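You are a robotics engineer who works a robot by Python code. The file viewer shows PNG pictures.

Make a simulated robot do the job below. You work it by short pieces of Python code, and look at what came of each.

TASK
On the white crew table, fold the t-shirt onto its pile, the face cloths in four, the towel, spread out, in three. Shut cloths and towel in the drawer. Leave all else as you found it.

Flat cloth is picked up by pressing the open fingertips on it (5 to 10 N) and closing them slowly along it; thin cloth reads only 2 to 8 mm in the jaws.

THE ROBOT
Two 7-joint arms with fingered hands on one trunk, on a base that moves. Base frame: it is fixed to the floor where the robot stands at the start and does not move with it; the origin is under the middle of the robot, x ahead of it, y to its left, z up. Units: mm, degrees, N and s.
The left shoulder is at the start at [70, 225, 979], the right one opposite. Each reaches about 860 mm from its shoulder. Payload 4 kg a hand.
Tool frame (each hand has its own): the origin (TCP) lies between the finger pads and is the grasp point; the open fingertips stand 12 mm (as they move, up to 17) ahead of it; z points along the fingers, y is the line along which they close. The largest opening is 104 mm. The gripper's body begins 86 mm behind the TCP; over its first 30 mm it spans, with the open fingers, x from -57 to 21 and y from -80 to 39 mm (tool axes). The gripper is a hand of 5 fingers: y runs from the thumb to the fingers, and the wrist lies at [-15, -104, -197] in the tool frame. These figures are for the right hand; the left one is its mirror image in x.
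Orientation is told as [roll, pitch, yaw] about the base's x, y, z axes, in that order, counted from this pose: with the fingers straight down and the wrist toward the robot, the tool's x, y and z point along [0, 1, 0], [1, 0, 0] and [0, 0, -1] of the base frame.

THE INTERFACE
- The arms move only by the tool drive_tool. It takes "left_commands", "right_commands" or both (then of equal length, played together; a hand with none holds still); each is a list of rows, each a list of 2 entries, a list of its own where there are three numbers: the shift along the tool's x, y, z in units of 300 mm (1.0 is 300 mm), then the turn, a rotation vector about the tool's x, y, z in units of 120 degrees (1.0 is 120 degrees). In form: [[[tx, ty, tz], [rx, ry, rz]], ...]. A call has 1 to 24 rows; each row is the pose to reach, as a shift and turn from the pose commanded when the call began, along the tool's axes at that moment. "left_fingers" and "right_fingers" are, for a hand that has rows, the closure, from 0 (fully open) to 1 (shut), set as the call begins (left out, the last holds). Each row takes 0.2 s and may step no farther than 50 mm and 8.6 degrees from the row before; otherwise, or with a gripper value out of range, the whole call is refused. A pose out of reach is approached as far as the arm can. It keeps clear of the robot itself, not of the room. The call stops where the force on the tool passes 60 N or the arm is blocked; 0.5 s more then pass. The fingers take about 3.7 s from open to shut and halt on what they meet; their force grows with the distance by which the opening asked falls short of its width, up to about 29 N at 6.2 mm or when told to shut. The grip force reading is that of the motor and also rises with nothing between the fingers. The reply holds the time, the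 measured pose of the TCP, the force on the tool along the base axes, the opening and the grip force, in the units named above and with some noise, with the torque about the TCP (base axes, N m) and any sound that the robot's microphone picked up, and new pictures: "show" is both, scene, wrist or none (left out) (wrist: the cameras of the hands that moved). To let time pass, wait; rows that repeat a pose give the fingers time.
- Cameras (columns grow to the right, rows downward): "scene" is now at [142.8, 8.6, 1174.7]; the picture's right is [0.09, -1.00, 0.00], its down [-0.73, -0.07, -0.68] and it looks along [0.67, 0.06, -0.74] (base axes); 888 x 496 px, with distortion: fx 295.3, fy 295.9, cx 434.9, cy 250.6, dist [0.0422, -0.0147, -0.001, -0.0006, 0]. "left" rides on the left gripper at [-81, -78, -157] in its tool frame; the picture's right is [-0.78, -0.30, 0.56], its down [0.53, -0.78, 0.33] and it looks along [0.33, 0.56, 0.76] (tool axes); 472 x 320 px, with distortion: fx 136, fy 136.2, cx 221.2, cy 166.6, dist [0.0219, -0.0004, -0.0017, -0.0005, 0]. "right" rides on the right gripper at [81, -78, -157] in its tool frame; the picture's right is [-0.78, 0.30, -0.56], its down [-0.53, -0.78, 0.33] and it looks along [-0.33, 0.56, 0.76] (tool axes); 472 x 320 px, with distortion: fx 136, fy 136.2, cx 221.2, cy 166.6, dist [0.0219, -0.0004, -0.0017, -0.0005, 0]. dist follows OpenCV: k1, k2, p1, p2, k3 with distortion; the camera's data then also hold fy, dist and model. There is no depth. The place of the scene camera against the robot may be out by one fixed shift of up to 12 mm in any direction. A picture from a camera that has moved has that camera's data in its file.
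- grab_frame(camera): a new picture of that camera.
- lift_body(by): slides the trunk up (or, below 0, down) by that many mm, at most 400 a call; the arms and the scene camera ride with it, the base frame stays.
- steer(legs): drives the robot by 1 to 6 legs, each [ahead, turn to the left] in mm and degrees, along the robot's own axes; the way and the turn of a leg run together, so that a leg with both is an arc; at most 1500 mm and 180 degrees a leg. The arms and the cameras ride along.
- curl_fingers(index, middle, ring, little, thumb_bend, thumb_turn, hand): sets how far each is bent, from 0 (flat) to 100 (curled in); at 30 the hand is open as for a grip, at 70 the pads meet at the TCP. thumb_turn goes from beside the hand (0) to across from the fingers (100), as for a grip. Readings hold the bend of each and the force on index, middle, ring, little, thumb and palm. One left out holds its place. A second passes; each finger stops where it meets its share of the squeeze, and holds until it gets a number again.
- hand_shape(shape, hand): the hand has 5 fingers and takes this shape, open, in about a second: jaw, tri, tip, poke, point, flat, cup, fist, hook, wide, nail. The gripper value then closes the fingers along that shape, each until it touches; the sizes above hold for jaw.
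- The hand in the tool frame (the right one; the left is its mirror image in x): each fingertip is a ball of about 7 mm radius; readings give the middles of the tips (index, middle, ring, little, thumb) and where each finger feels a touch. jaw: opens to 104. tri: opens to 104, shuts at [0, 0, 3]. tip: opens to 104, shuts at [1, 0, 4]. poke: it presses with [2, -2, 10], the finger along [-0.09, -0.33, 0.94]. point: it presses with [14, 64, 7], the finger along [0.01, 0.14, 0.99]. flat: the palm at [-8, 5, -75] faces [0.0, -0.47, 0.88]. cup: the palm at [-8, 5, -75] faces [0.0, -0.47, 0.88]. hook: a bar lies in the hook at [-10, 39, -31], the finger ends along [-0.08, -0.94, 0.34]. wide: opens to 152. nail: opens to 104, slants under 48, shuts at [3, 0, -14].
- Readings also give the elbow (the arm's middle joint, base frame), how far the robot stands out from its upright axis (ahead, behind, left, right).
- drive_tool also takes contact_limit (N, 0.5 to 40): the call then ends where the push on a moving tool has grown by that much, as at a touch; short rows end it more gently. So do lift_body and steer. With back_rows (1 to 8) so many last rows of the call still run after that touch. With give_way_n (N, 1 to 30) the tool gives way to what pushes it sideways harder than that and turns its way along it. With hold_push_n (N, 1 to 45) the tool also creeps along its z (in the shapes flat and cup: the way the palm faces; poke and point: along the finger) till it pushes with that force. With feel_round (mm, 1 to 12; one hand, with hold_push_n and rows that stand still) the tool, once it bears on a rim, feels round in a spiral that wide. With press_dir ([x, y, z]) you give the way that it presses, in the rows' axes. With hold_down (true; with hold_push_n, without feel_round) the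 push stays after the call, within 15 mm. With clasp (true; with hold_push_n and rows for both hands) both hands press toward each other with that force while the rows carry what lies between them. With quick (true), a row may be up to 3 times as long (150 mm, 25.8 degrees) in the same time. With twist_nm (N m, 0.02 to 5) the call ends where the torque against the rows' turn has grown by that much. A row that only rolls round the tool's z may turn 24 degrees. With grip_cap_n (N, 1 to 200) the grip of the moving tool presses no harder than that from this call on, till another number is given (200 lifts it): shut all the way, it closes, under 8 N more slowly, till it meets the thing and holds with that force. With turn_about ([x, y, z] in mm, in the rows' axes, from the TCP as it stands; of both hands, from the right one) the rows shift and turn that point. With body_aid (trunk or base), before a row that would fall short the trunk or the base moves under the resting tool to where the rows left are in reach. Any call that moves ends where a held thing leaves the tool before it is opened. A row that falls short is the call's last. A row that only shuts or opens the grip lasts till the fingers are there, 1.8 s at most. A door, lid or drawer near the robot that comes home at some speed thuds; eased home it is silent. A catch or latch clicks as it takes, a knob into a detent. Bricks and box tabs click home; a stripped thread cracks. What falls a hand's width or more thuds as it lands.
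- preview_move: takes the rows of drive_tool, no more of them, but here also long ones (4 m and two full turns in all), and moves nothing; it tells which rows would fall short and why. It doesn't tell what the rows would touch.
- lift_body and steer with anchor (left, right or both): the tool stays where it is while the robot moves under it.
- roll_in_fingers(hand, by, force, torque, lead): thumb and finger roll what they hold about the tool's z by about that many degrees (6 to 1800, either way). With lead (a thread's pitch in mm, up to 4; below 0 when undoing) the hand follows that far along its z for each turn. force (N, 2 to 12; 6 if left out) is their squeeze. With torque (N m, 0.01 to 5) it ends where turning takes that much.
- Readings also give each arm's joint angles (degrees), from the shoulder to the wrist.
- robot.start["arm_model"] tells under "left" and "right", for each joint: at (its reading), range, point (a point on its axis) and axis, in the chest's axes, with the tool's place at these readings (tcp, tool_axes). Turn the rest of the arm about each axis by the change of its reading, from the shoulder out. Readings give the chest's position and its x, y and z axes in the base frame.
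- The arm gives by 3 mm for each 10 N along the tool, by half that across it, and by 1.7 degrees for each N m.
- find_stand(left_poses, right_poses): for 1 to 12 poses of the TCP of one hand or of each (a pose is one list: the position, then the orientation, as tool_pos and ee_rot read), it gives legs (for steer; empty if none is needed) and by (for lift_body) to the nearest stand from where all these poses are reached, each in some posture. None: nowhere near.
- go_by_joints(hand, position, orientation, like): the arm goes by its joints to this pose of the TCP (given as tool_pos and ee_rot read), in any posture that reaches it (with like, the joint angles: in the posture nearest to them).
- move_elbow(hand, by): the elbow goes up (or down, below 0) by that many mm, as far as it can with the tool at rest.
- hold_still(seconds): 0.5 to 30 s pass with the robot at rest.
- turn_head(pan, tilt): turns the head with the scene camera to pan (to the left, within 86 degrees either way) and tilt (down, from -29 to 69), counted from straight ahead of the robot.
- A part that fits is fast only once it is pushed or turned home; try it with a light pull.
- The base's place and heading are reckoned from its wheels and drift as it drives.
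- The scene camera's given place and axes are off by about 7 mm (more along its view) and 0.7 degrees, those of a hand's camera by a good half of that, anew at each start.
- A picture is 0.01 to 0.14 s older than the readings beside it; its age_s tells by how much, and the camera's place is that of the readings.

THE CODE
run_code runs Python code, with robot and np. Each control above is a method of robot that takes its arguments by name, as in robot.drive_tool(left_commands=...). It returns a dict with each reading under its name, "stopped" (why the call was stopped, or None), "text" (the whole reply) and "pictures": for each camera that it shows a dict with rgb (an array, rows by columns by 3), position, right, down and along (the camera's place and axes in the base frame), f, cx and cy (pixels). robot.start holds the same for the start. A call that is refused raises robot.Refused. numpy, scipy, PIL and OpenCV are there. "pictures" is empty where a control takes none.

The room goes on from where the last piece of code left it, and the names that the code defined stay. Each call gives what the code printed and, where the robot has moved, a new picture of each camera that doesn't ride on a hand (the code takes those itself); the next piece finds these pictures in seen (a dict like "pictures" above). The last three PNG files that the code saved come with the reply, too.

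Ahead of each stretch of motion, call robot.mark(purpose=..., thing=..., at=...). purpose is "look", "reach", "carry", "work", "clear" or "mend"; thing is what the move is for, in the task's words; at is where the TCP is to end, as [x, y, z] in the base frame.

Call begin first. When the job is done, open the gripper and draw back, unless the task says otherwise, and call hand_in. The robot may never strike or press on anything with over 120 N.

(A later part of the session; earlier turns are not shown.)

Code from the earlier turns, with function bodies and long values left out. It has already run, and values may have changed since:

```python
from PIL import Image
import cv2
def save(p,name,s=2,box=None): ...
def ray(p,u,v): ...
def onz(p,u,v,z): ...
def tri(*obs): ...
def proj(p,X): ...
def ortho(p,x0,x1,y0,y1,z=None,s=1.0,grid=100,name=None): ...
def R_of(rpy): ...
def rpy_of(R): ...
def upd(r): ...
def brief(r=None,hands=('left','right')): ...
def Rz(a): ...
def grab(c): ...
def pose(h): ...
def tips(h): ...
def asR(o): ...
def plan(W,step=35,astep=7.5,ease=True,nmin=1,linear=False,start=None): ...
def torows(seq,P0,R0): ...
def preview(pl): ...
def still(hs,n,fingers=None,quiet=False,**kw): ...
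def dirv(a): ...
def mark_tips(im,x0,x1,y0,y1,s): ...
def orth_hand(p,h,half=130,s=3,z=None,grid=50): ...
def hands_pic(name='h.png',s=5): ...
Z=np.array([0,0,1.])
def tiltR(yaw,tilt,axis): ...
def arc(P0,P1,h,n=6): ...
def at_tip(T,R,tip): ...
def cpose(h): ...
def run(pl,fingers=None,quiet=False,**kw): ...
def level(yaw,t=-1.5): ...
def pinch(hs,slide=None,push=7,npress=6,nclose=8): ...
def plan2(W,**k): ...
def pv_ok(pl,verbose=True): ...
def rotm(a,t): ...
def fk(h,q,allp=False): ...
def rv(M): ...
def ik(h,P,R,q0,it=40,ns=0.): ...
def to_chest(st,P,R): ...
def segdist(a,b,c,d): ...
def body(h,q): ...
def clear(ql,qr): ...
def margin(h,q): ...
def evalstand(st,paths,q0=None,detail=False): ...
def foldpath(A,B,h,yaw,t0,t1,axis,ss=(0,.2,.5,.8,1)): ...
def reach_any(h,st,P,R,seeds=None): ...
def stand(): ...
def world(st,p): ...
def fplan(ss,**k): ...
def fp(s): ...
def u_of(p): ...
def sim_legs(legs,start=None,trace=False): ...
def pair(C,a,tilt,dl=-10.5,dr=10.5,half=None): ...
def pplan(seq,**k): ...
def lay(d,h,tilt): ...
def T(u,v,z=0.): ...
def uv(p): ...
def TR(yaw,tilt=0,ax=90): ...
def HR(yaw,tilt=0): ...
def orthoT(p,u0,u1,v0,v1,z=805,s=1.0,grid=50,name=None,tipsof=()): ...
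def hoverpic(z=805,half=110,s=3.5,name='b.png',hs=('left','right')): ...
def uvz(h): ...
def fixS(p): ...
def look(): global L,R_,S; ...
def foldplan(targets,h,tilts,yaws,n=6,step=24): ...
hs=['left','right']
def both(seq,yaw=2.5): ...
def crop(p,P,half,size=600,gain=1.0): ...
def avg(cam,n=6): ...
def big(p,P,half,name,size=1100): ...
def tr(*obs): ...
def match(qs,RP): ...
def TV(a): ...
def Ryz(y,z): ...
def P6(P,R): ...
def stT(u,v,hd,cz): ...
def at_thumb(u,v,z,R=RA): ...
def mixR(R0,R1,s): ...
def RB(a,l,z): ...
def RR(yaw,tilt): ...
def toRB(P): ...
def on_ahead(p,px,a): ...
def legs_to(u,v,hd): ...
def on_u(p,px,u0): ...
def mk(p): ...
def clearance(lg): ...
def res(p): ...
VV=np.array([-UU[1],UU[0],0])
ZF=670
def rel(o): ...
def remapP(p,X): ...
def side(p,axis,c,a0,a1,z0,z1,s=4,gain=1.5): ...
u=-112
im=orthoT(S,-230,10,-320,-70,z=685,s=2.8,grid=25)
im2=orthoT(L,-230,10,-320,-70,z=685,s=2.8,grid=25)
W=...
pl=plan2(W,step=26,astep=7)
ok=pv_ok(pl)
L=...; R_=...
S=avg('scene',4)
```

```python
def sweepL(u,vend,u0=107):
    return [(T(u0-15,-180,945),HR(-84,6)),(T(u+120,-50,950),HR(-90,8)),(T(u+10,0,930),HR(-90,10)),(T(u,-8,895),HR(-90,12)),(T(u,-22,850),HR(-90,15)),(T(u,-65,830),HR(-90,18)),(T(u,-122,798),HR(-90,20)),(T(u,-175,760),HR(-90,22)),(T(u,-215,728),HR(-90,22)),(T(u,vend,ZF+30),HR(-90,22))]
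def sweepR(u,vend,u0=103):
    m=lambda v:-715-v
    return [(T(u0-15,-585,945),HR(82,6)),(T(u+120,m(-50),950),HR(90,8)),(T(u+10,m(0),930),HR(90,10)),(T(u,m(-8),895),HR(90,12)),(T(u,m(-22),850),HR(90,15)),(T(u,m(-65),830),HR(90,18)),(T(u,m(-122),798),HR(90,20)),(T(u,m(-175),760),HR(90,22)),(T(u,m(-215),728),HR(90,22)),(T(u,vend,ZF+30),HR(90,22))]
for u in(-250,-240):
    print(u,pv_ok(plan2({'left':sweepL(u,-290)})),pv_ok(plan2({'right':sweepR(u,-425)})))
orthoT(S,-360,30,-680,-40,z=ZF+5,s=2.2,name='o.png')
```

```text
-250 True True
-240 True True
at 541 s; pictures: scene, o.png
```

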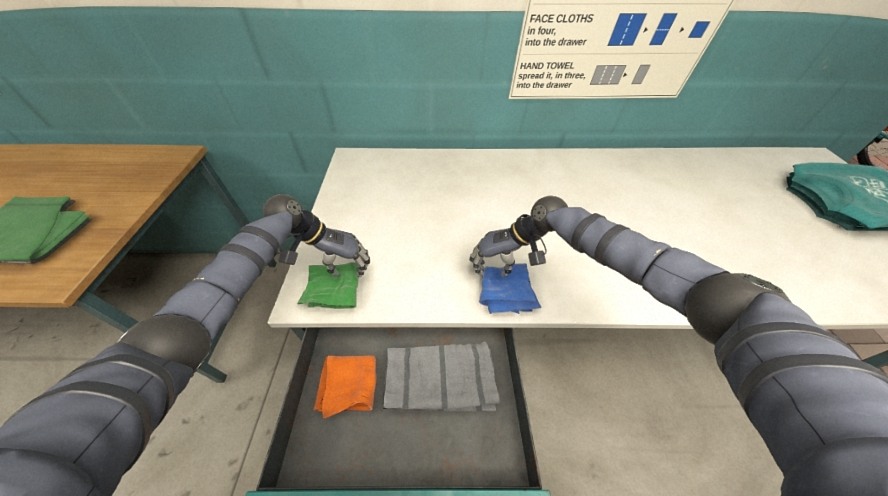

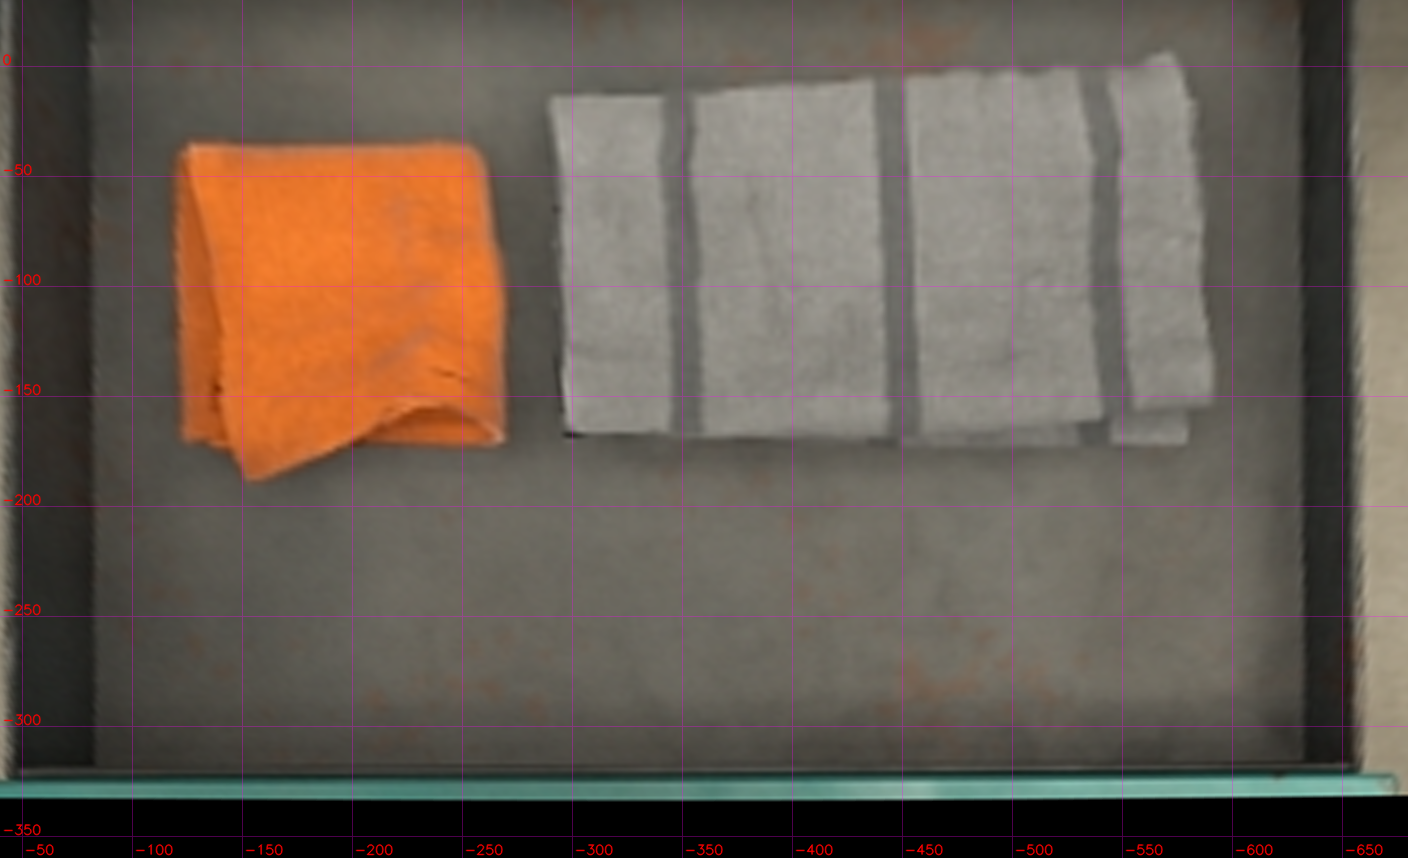

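```python
robot.mark(purpose='reach',thing='green face cloth',at=T(107,-196,812).round().tolist())
r=run(plan2({'left':[(T(107,-196,826),HR(-82,6))]},step=18),quiet=True)
r=pinch(['left'],push=7,nclose=9)
robot.mark(purpose='carry',thing='green face cloth',at=T(-245,-290,ZF+30).round().tolist())
r=run(plan2({'left':[(T(104,-190,850),HR(-82,6)),(T(100,-175,900),HR(-83,6))]},step=20))
look(); S=avg('scene',3)
P=pose('left')[0]
Image.fromarray(np.hstack([crop(S,P-Z*40,70,800),crop(L,P-Z*40,90,800),crop(R_,P-Z*40,50,800)])).save('c.png')
```

```text
pressed {'left': ([550.0, 259.9, 818.2], [-0.8, -1.9, 4.8], 44.2)}
   left_mean force : [-0.42, -0.13, 6.94]
   right_mean force : [-1.11, 0.59, -2.17]
   left joints allow a turn about the tool's z of : [10.0, -60.0]
left pos [550.2, 260.2, 818.3] rot [0.2, 6.4, -72.7] F [-0.2, 0.1, 6.9] w 0.0 gf 28.6 ff [0.0, 0.0, 0.0, 0.0, 0.0, 0.0] elb [242.0, 313.0, 1108.0]
t 547.8 base [1.8, -65.7, 9.4] chest [0.7, -64.3, 1320.0]
   left joints allow a turn about the tool's z of : [40.0, -70.0]
left pos [538.8, 278.7, 900.8] rot [-0.3, 5.8, -73.3] F [0.2, -1.0, -1.2] w 0.0 gf 28.7 ff [0.0, 0.1, 0.0, 0.0, 0.1, 0.0] elb [220.0, 357.0, 1121.0]
t 549.7 base [1.8, -65.7, 9.4] chest [1.9, -63.8, 1320.0]
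at 550 s; pictures: scene
```

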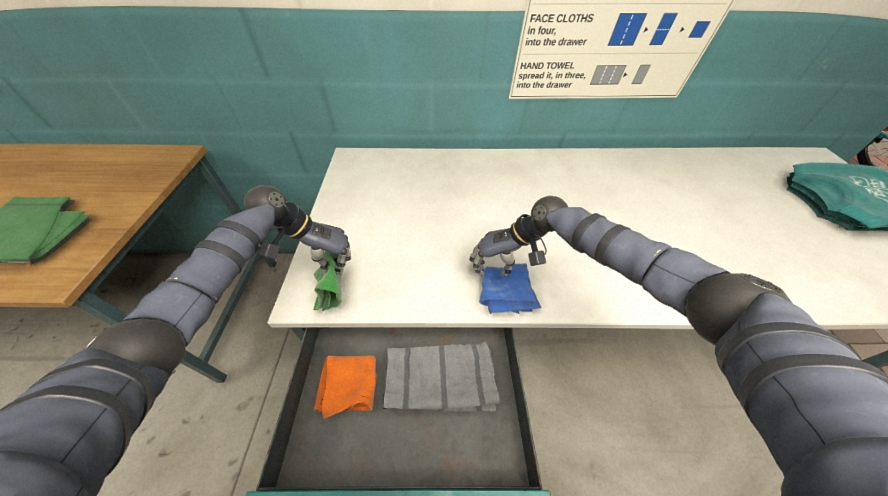

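View /tmp/c.png

```text
The path /tmp/c.png does not exist. Please provide a valid path.
```

```python
import os; print(os.getcwd())
L=avg('left',3);R_=avg('right',3)
Image.fromarray(np.hstack([crop(S,P-Z*40,50,650),crop(L,P-Z*40,80,650),crop(R_,P-Z*40,45,650)])).save('c2.png')
```

```text
/workdir/runs/start0
at 550 s; pictures: c2.png
```

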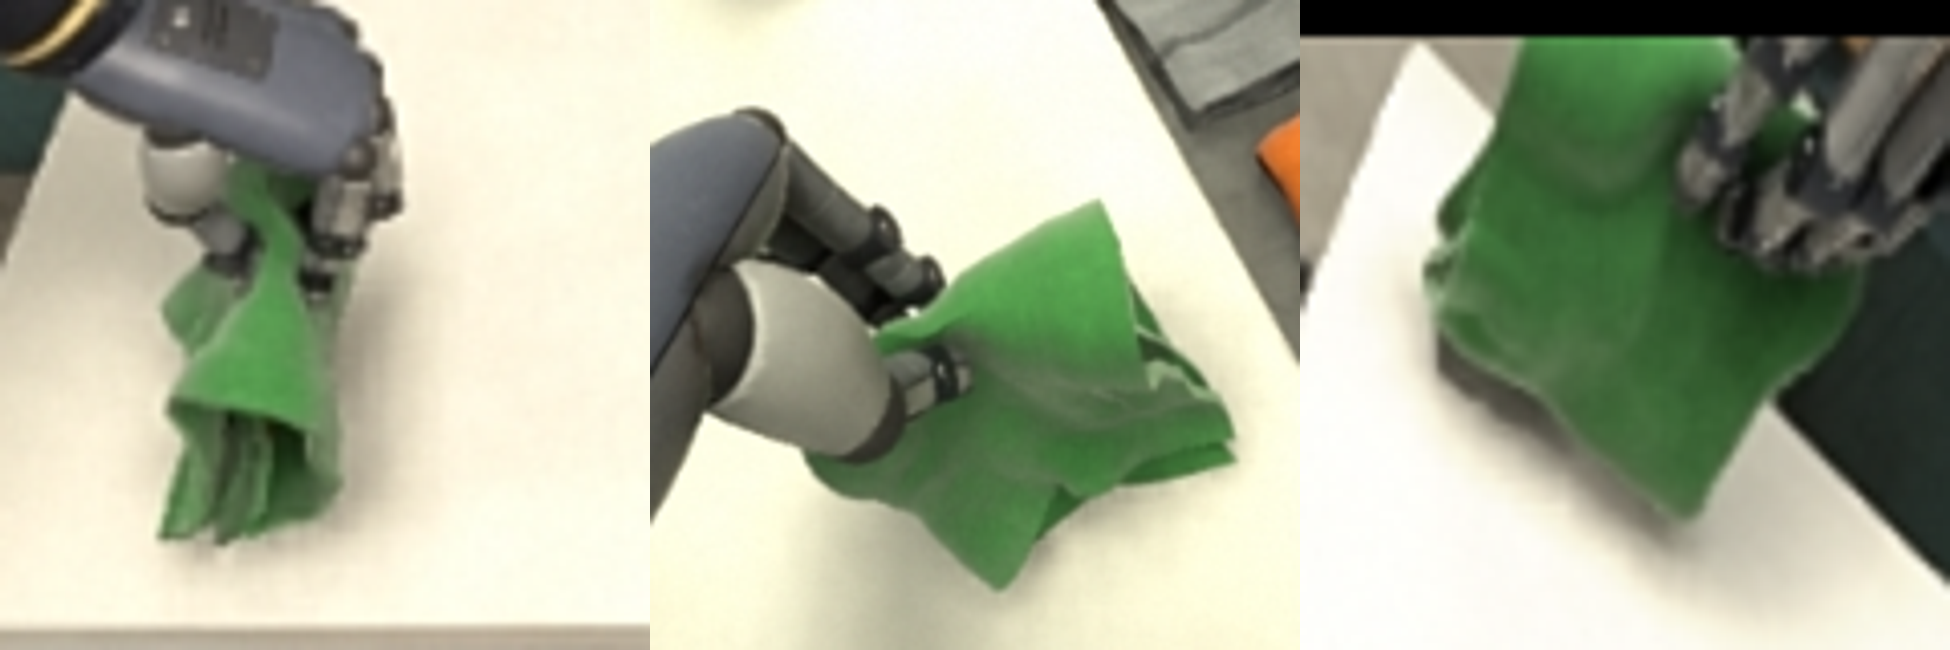

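```python
W=sweepL(-243,-290)
W[0]=(T(85,-150,950),HR(-84,6))
r=run(plan2({'left':W[:4]},step=30))
look(); S=avg('scene',3); L=avg('left',3)
P=pose('left')[0]; print(uvz('left'))
Image.fromarray(np.hstack([crop(S,P-Z*60,80,800),crop(L,P-Z*50,90,800)])).save('c.png')
```

```text
left joints allow a turn about the tool's z of : [190.0, -110.0]
left pos [174.3, 388.5, 894.2] rot [0.0, 11.8, -81.0] F [-0.7, 0.5, -0.1] w 0.0 gf 28.7 ff [0.1, 0.0, 0.1, 0.0, 0.0, 0.0] elb [-119.0, 435.0, 1195.0]
t 553.6 base [1.8, -65.7, 9.4] chest [1.9, -63.6, 1319.8]
[-242.3   -6.6  894.2]
at 555 s; pictures: scene, c.png
```

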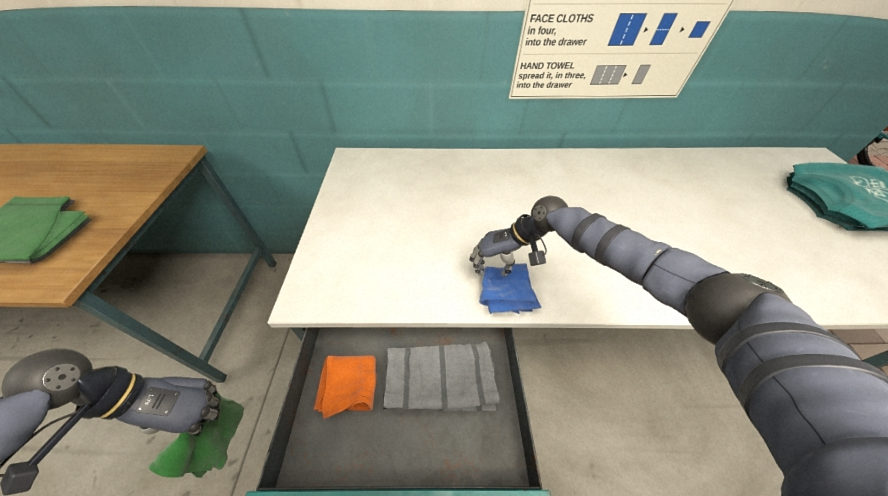

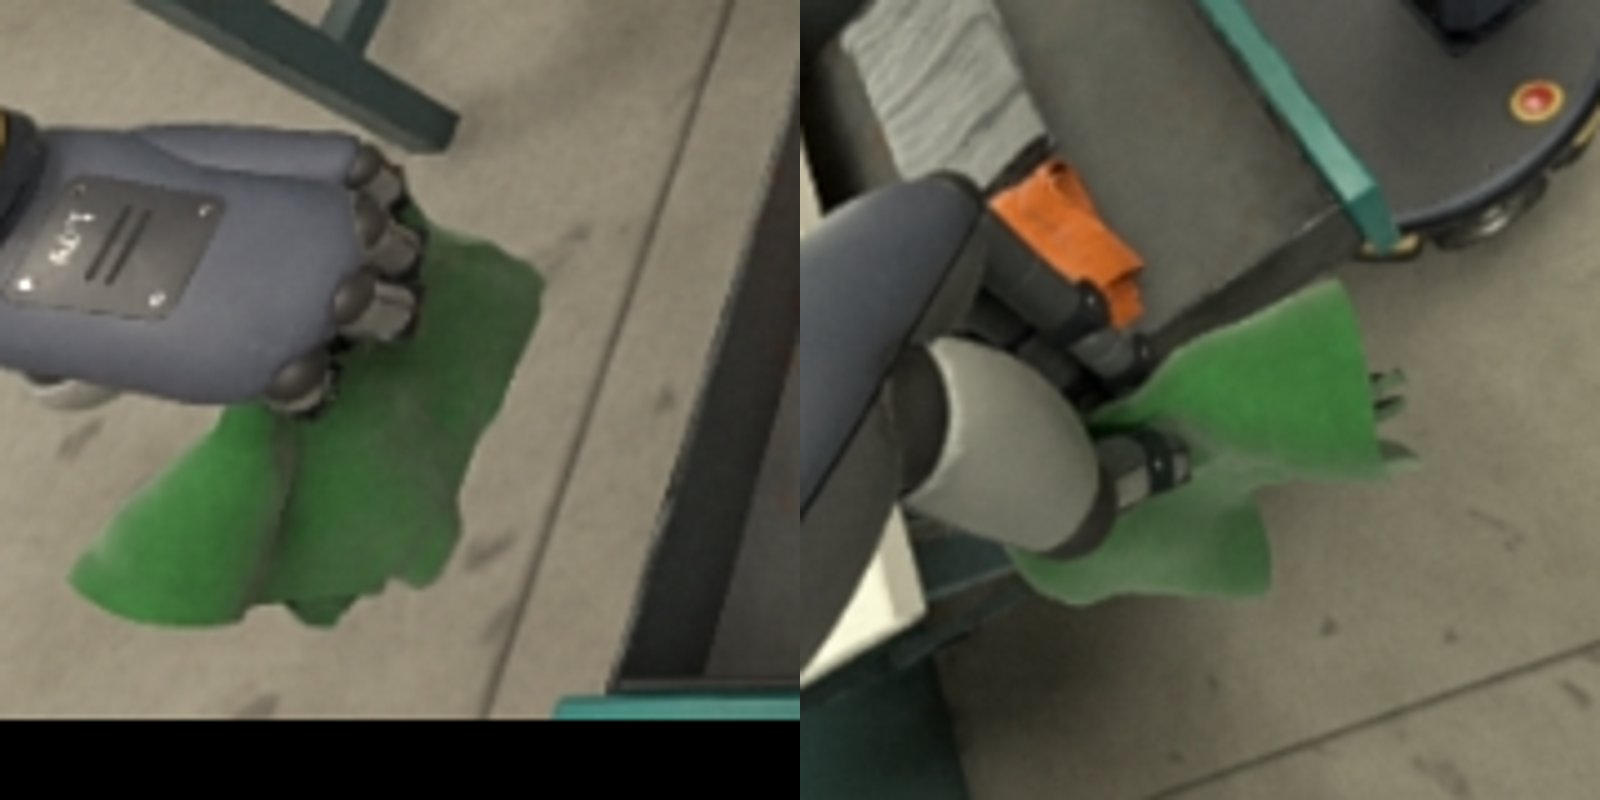

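```python
cs=np.array(proj(S,P-Z*60)).ravel()[:2]; cl=np.array(proj(L,P-Z*50)).ravel()[:2]
fs=lambda x,y:(int(cs[0]-80)+x/5-.5,int(cs[1]-80)+y/5-.5)
fl=lambda x,y:(int(cl[0]-90)+(x-800)*180/800-.5,int(cl[1]-90)+y*180/800-.5)
for z in (880,850,800,770):
    print(z,[np.round(uv(onz(S,*fs(*q),z))).tolist() for q in [(70,580),(150,625),(330,625),(430,585),(545,280),(430,225)]])
print([ (z,np.round(uv(onz(L,*fl(1338,280),z))).tolist()) for z in (900,880,860)])
```

```text
880 [[-299.0, 52.0], [-311.0, 18.0], [-311.0, -41.0], [-301.0, -69.0], [-209.0, -68.0], [-190.0, -16.0]]
850 [[-297.0, 75.0], [-310.0, 39.0], [-310.0, -22.0], [-299.0, -52.0], [-203.0, -51.0], [-182.0, 4.0]]
800 [[-293.0, 113.0], [-307.0, 75.0], [-307.0, 9.0], [-295.0, -23.0], [-192.0, -22.0], [-170.0, 37.0]]
770 [[-291.0, 136.0], [-305.0, 97.0], [-305.0, 27.0], [-293.0, -5.0], [-185.0, -4.0], [-163.0, 56.0]]
[(900, [-313.0, -5.0]), (880, [-312.0, -11.0]), (860, [-310.0, -16.0])]
at 555 s; pictures: none, as the robot has not moved
```

```python
W=sweepL(-243,-290)[4:]
r=run(plan2({'left':W},step=20))
look(); S=avg('scene',3); L=avg('left',3)
P=pose('left')[0]; print(uvz('left'))
Image.fromarray(np.hstack([crop(S,P+VV*50,80,800),crop(L,P+VV*50,110,800)])).save('c.png')
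```

```text
left joints allow a turn about the tool's z of : [260.0, -10.0]
left pos [221.0, 109.4, 699.8] rot [0.1, 22.0, -80.6] F [-1.0, -0.1, 1.3] w 0.0 gf 29.7 ff [0.1, 0.1, 0.0, 0.1, 0.0, 0.0] elb [-38.0, 261.0, 1010.0]
t 559.1 base [1.8, -65.7, 9.4] chest [1.8, -63.9, 1319.8]
[-241.8 -289.6  699.8]
at 559 s; pictures: scene, c.png
```

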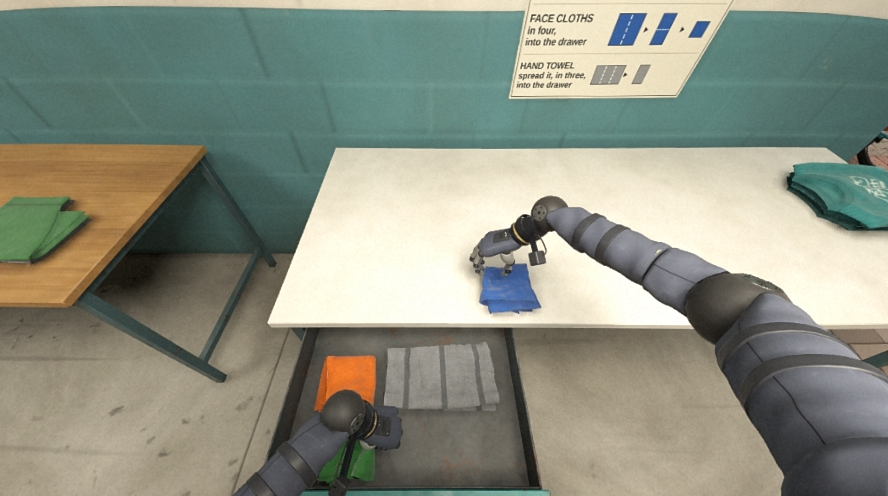

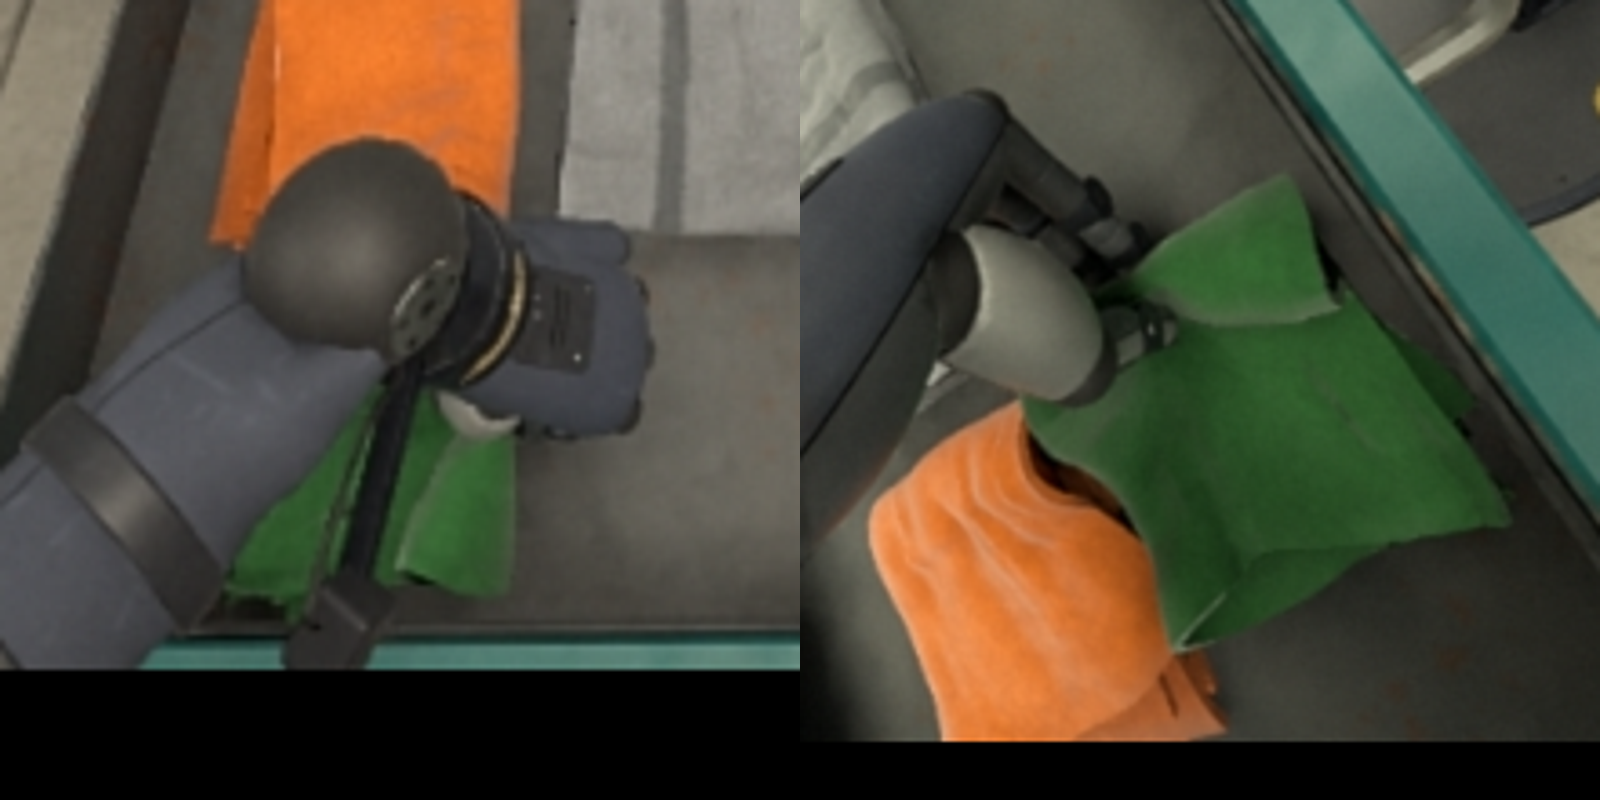

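```python
robot.mark(purpose='clear',thing='green face cloth',at=T(-240,-110,920).round().tolist())
still(['left'],4,fingers={'left':0.68},quiet=True)
u=-242; v=-290
r=run(plan2({'left':[(T(u,v-12,ZF+46),HR(-90,22)),(T(u,v-20,ZF+95),HR(-90,20))]},step=15),quiet=True)
r=run(plan2({'left':[(T(u,v-10,830),HR(-90,15)),(T(u,-200,900),HR(-85,10)),(T(u,-90,920),HR(-80,8))]},step=35))
look(); S=avg('scene',4); L=avg('left',3)
orthoT(S,-360,30,-680,-40,z=ZF+8,s=2.2,name='o.png')
Image.fromarray(crop(L,T(-240,-230,ZF),70,900)).save('c.png')
```

```text
left joints allow a turn about the tool's z of : [220.0, -70.0]
left pos [187.7, 307.9, 919.0] rot [-0.3, 7.7, -70.8] F [1.2, -0.3, -0.2] w 34.0 gf 0.0 ff [0.0, 0.0, 0.0, 0.1, 0.0, 0.0] elb [-133.0, 378.0, 1124.0]
t 564.5 base [1.8, -65.7, 9.4] chest [1.8, -63.7, 1319.5]
at 565 s; pictures: scene, o.png, c.png
```

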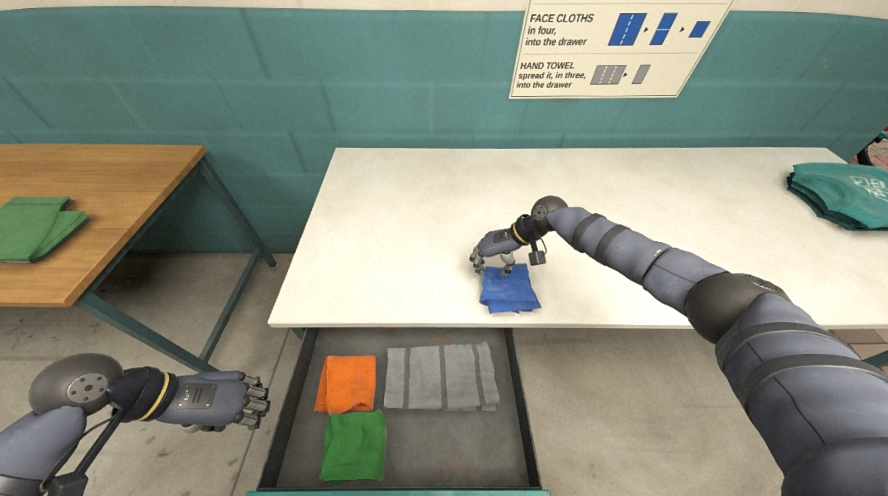

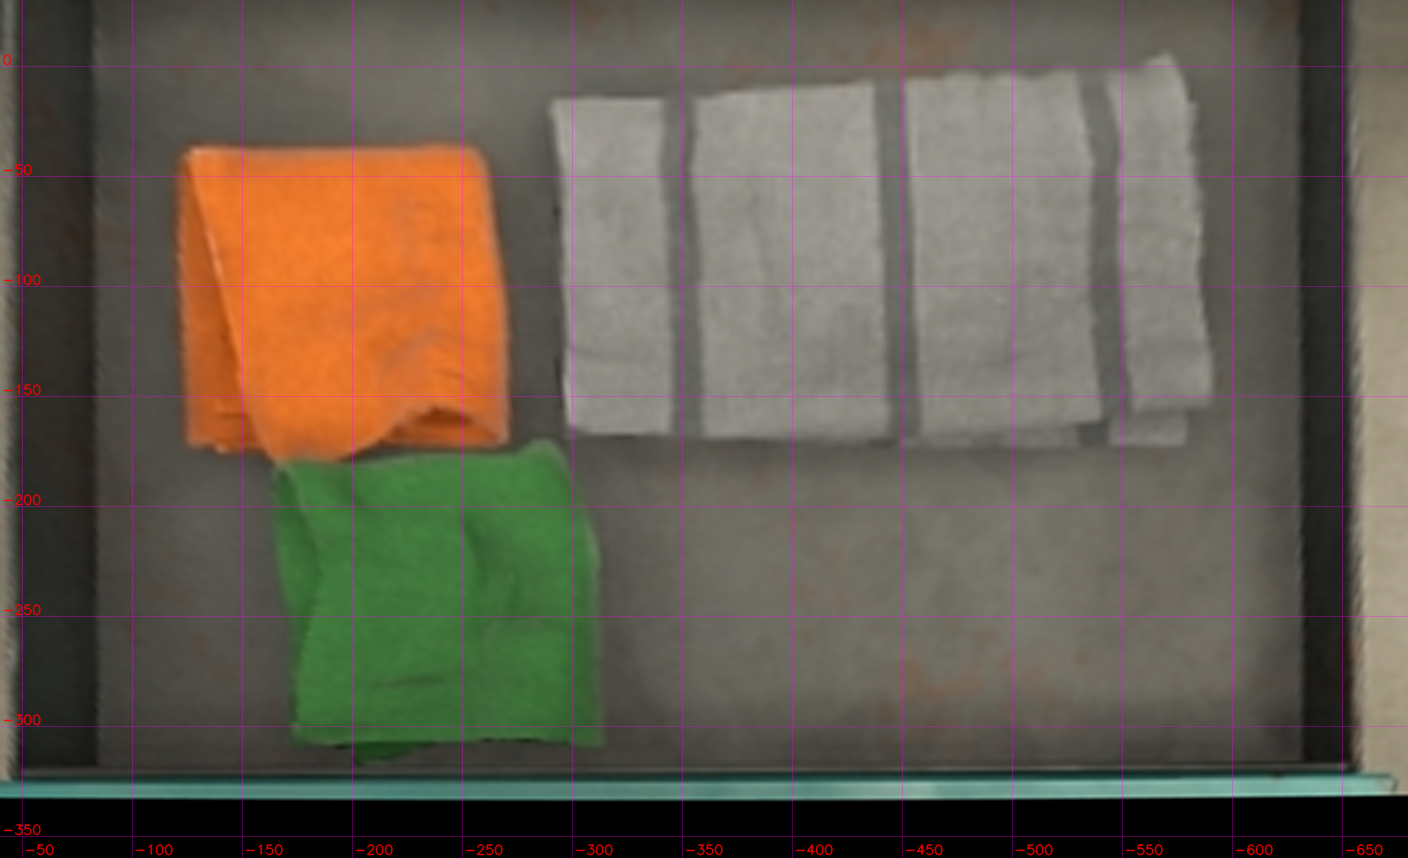

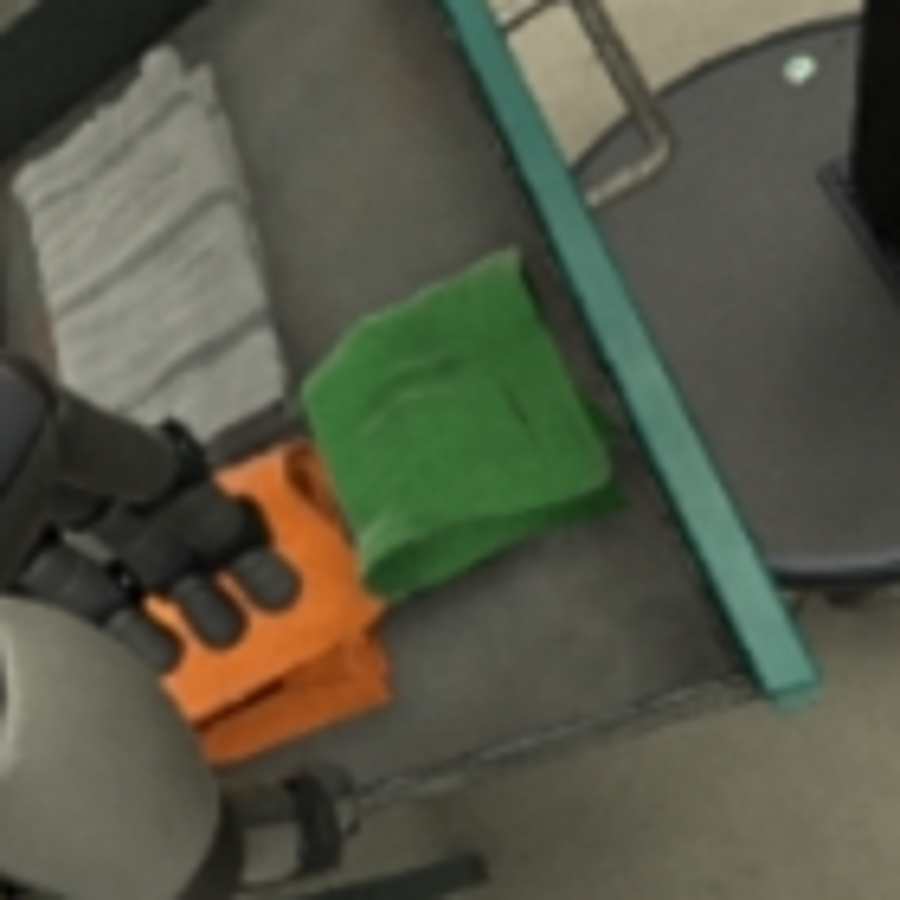

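```python
R_=avg('right',8); S=avg('scene',8)
big(R_,T(100,-625,815),50,'b1.png'); big(S,T(100,-625,815),45,'b2.png')
a=orthoT(S,-10,220,-740,-510,z=812,s=4,grid=25,tipsof=['right']); b=orthoT(R_,-10,220,-740,-510,z=812,s=4,grid=25)
Image.fromarray(np.hstack([a,b])).save('o.png')
```

```text
at 565 s; pictures: b1.png, b2.png, o.png
```

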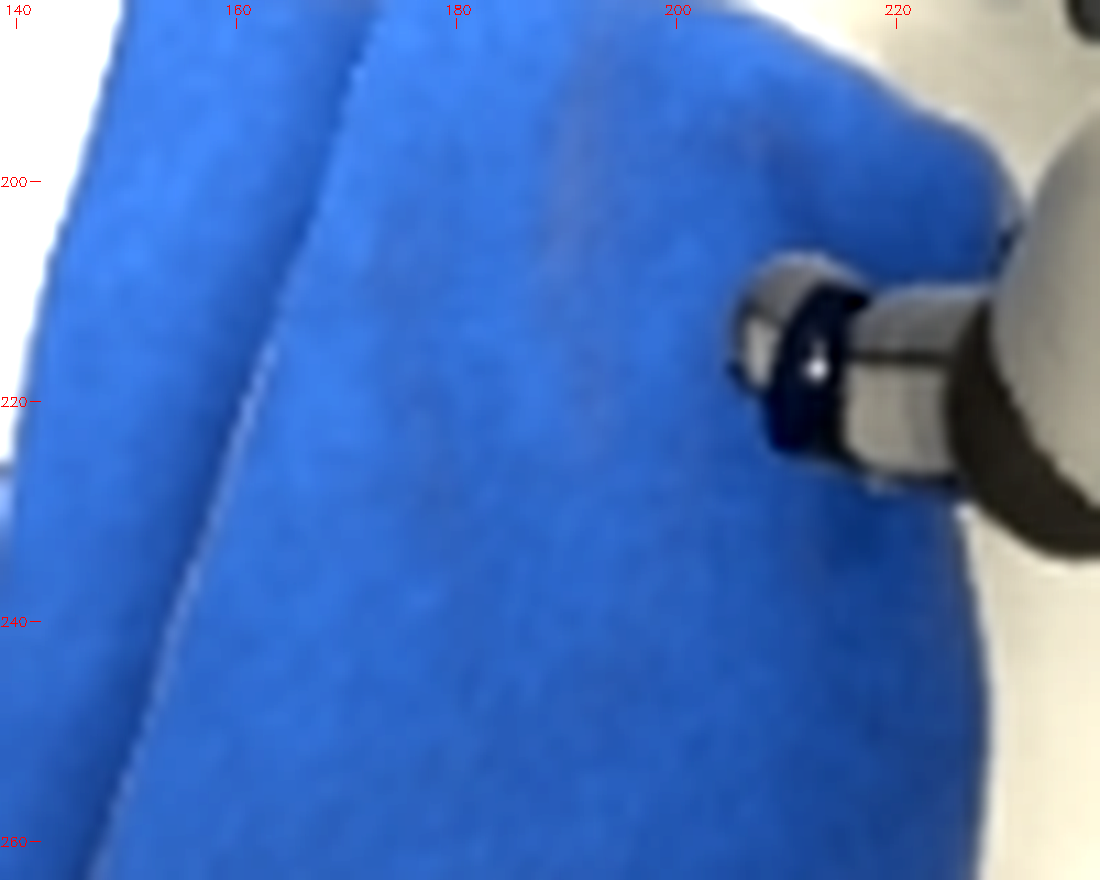

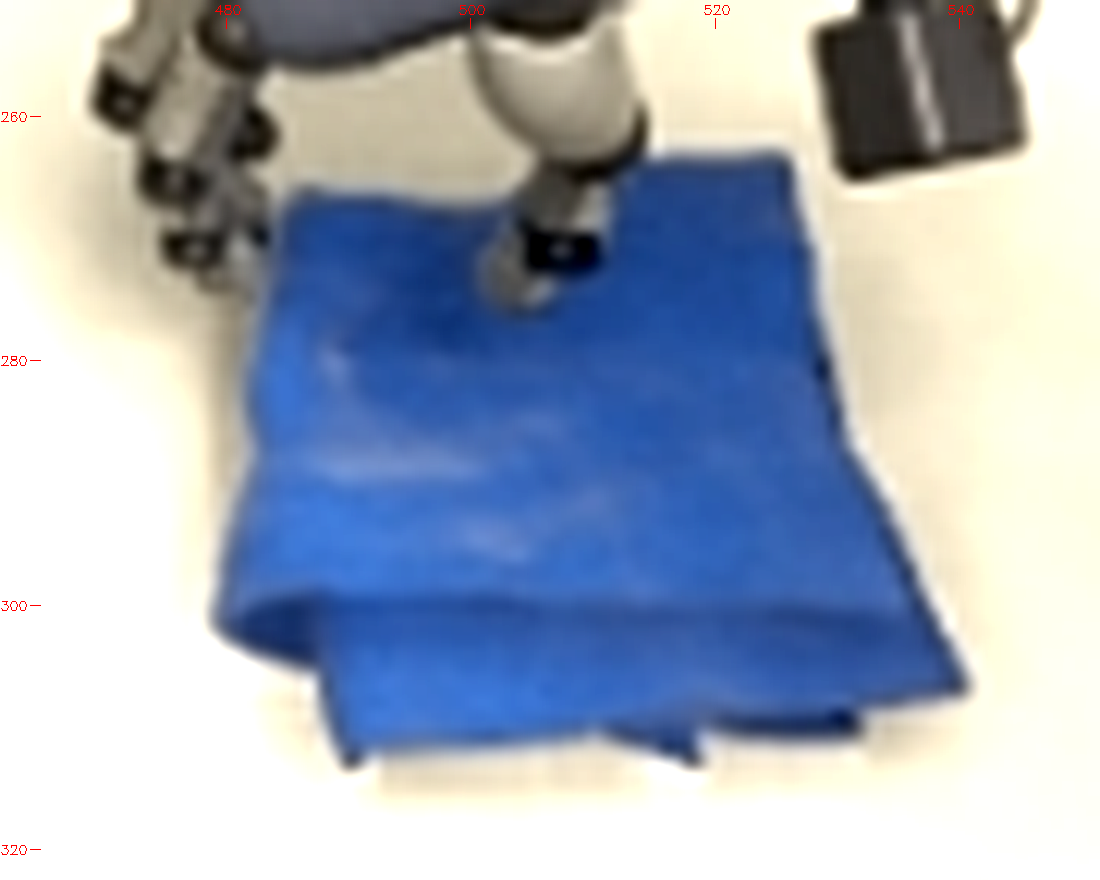

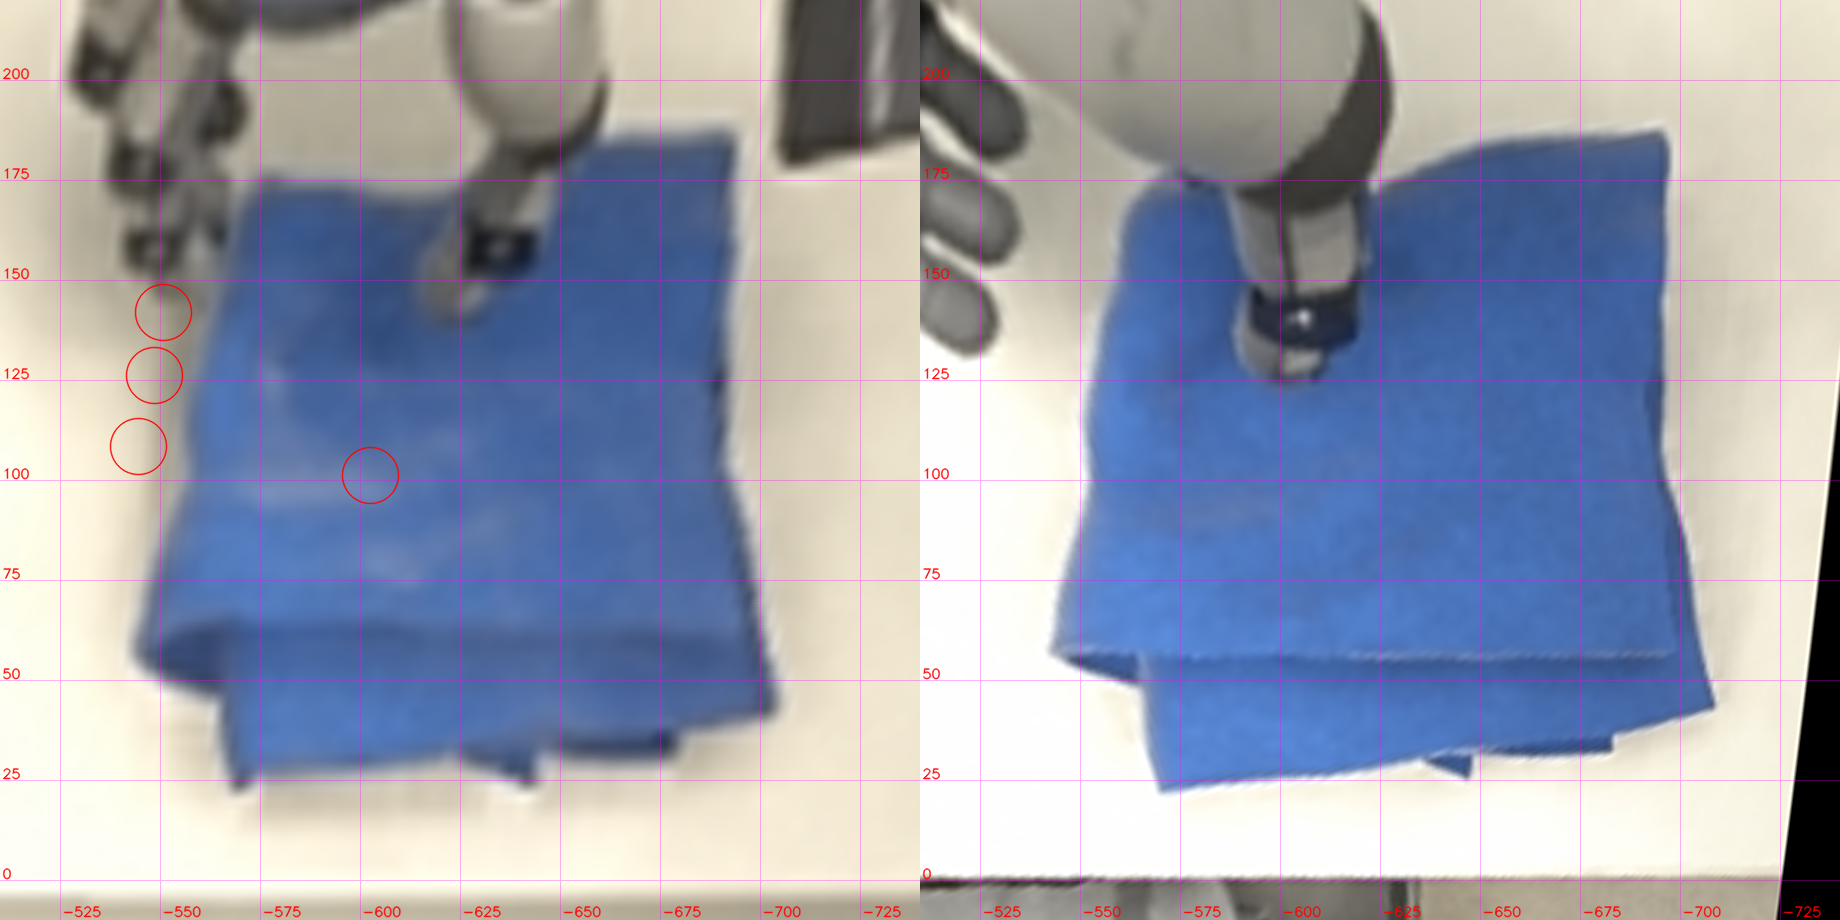

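```python
robot.mark(purpose='reach',thing='blue face cloth',at=T(100,-571,812).round().tolist())
r=run(plan2({'right':[(T(101,-570.5,850),HR(78,6)),(T(100,-570.5,826),HR(78,6))]},step=18),quiet=True)
r=pinch(['right'],push=7,nclose=9)
robot.mark(purpose='carry',thing='blue face cloth',at=T(-238,-430,ZF+30).round().tolist())
r=run(plan2({'right':[(T(98,-577,850),HR(78,6)),(T(95,-592,900),HR(80,6))]},step=20))
S=avg('scene',3); R_=avg('right',3); L=avg('left',2)
P=pose('right')[0]
Image.fromarray(np.hstack([crop(S,P-Z*40,50,800),crop(R_,P-Z*40,80,800)])).save('c.png')
```

```text
pressed {'right': ([604.2, -112.7, 817.4], [-1.8, 1.1, 7.3], 43.7)}
   left_mean force : [0.72, -0.96, 0.86]
   right_mean force : [-0.92, -1.12, 7.72]
   right joints allow a turn about the tool's z of : [170.0, -30.0]
right pos [604.6, -113.7, 819.3] rot [-0.2, 6.3, 87.5] F [-1.1, -0.5, 7.1] w 0.0 gf 29.3 ff [0.0, 0.0, 0.0, 0.0, 0.1, 0.0] elb [375.0, -355.0, 1142.0]
t 571.3 base [1.8, -65.7, 9.4] chest [0.6, -63.9, 1319.5]
   right joints allow a turn about the tool's z of : [210.0, -60.0]
right pos [602.5, -133.0, 901.3] rot [-0.1, 5.5, 89.1] F [-0.4, 1.1, -1.8] w 0.0 gf 28.8 ff [0.1, 0.1, 0.0, 0.0, 0.0, 0.0] elb [375.0, -404.0, 1174.0]
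t 572.9 base [1.8, -65.7, 9.4] chest [1.8, -63.9, 1319.5]
at 573 s; pictures: scene, c.png
```

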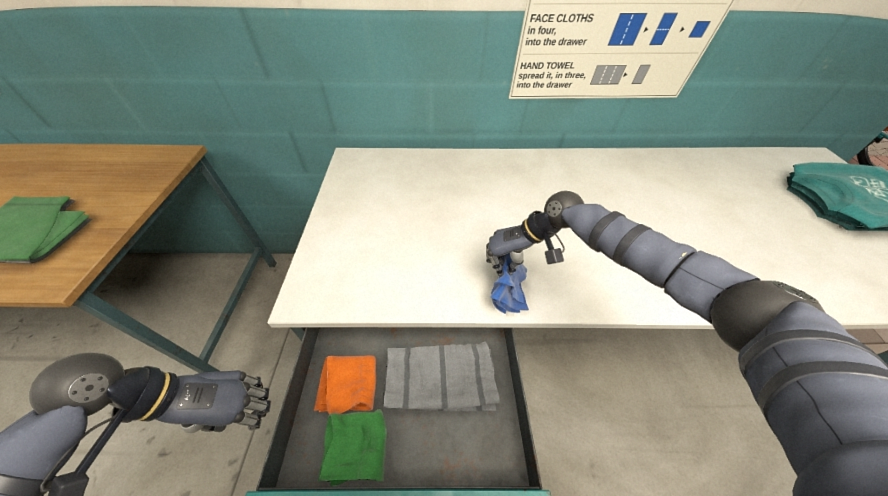

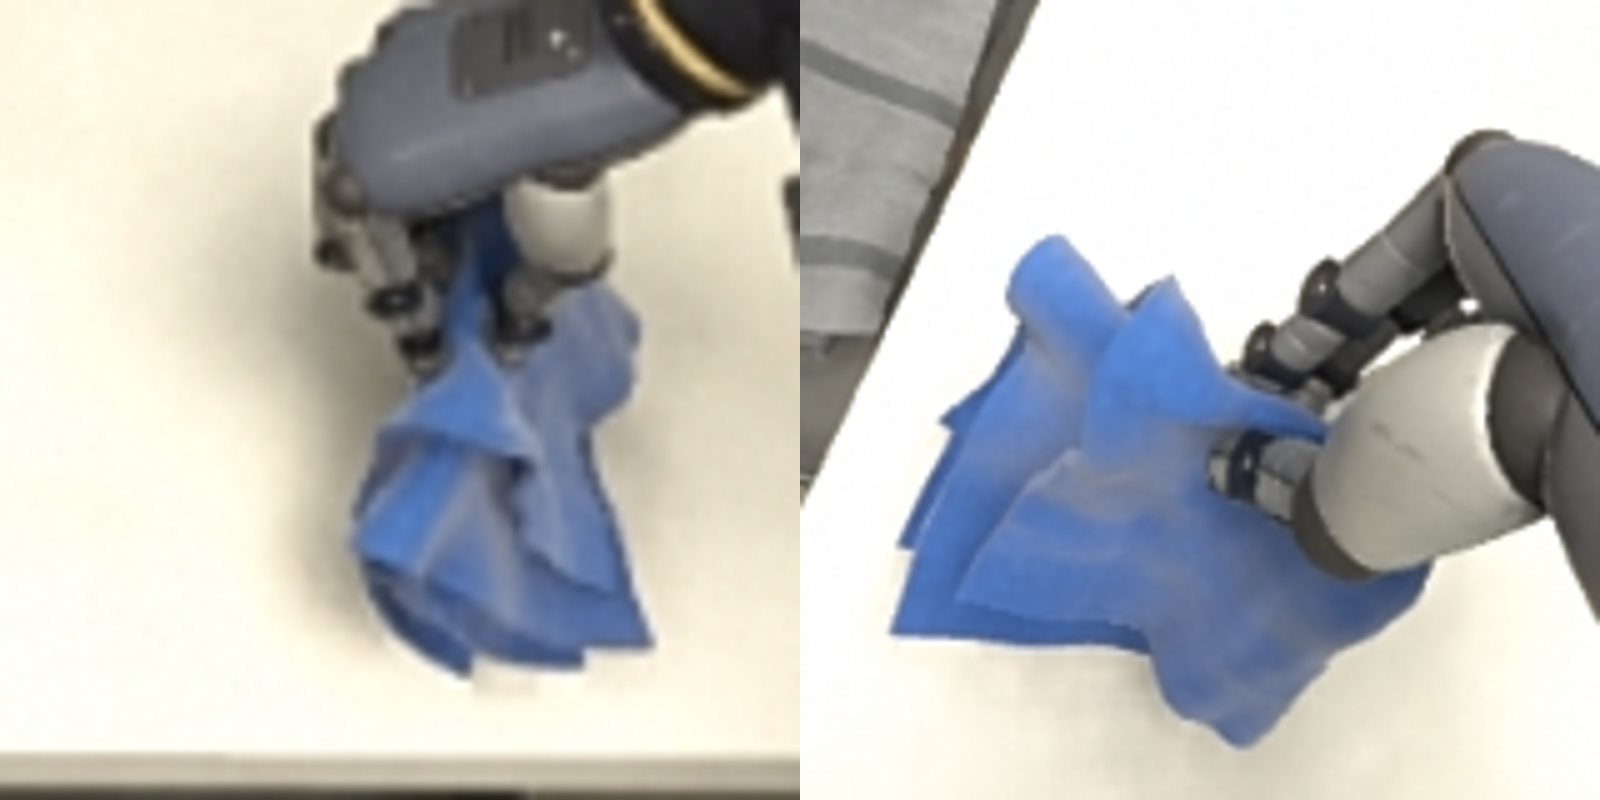

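```python
def mk(p,Pc,half,size,x0=0):
    c=np.array(proj(p,np.array(Pc))).ravel()[:2]
    return lambda x,y:(p,(int(c[0]-half)+(x-x0)*2*half/size-.5,int(c[1]-half)+y*2*half/size-.5))
fs=mk(S,P-Z*40,50,800); fr=mk(R_,P-Z*40,80,800,800)
print('TCP',uvz('right'))
for n,a,b in [('outer loop near',(380,432),(1170,278)),('inner loop near',(355,535),(1055,238)),('top outer corner',(612,592),(957,598)),('top inner corner',(655,647),(890,633)),('bot inner',(583,663),(897,546)),('bot outer',(470,676),(940,425))]:
    print(n,tr(fs(*a),fr(*b)))
L=avg('left',6); S=avg('scene',8); R_=avg('right',8)
print(proj(L,P))
Image.fromarray(np.hstack([crop(S,P-Z*40,35,900,1.15),crop(L,P-Z*40,35,900,1.15)])).save('c.png')
```

```text
TCP [  95.  -591.1  901.3]
outer loop near (array([  57.8, -570.4,  901.6]), np.float64(0.0))
inner loop near (array([  30.6, -563.6,  883.2]), np.float64(2.2))
top outer corner (array([  49.9, -659.3,  819.1]), np.float64(1.6))
top inner corner (array([  36.6, -672.8,  807.8]), np.float64(1.0))
bot inner (array([  29.4, -648.7,  808.7]), np.float64(2.0))
bot outer (array([  27.4, -611.6,  803.9]), np.float64(0.9))
[[120.44410886  93.77971639]]
at 573 s; pictures: c.png
```

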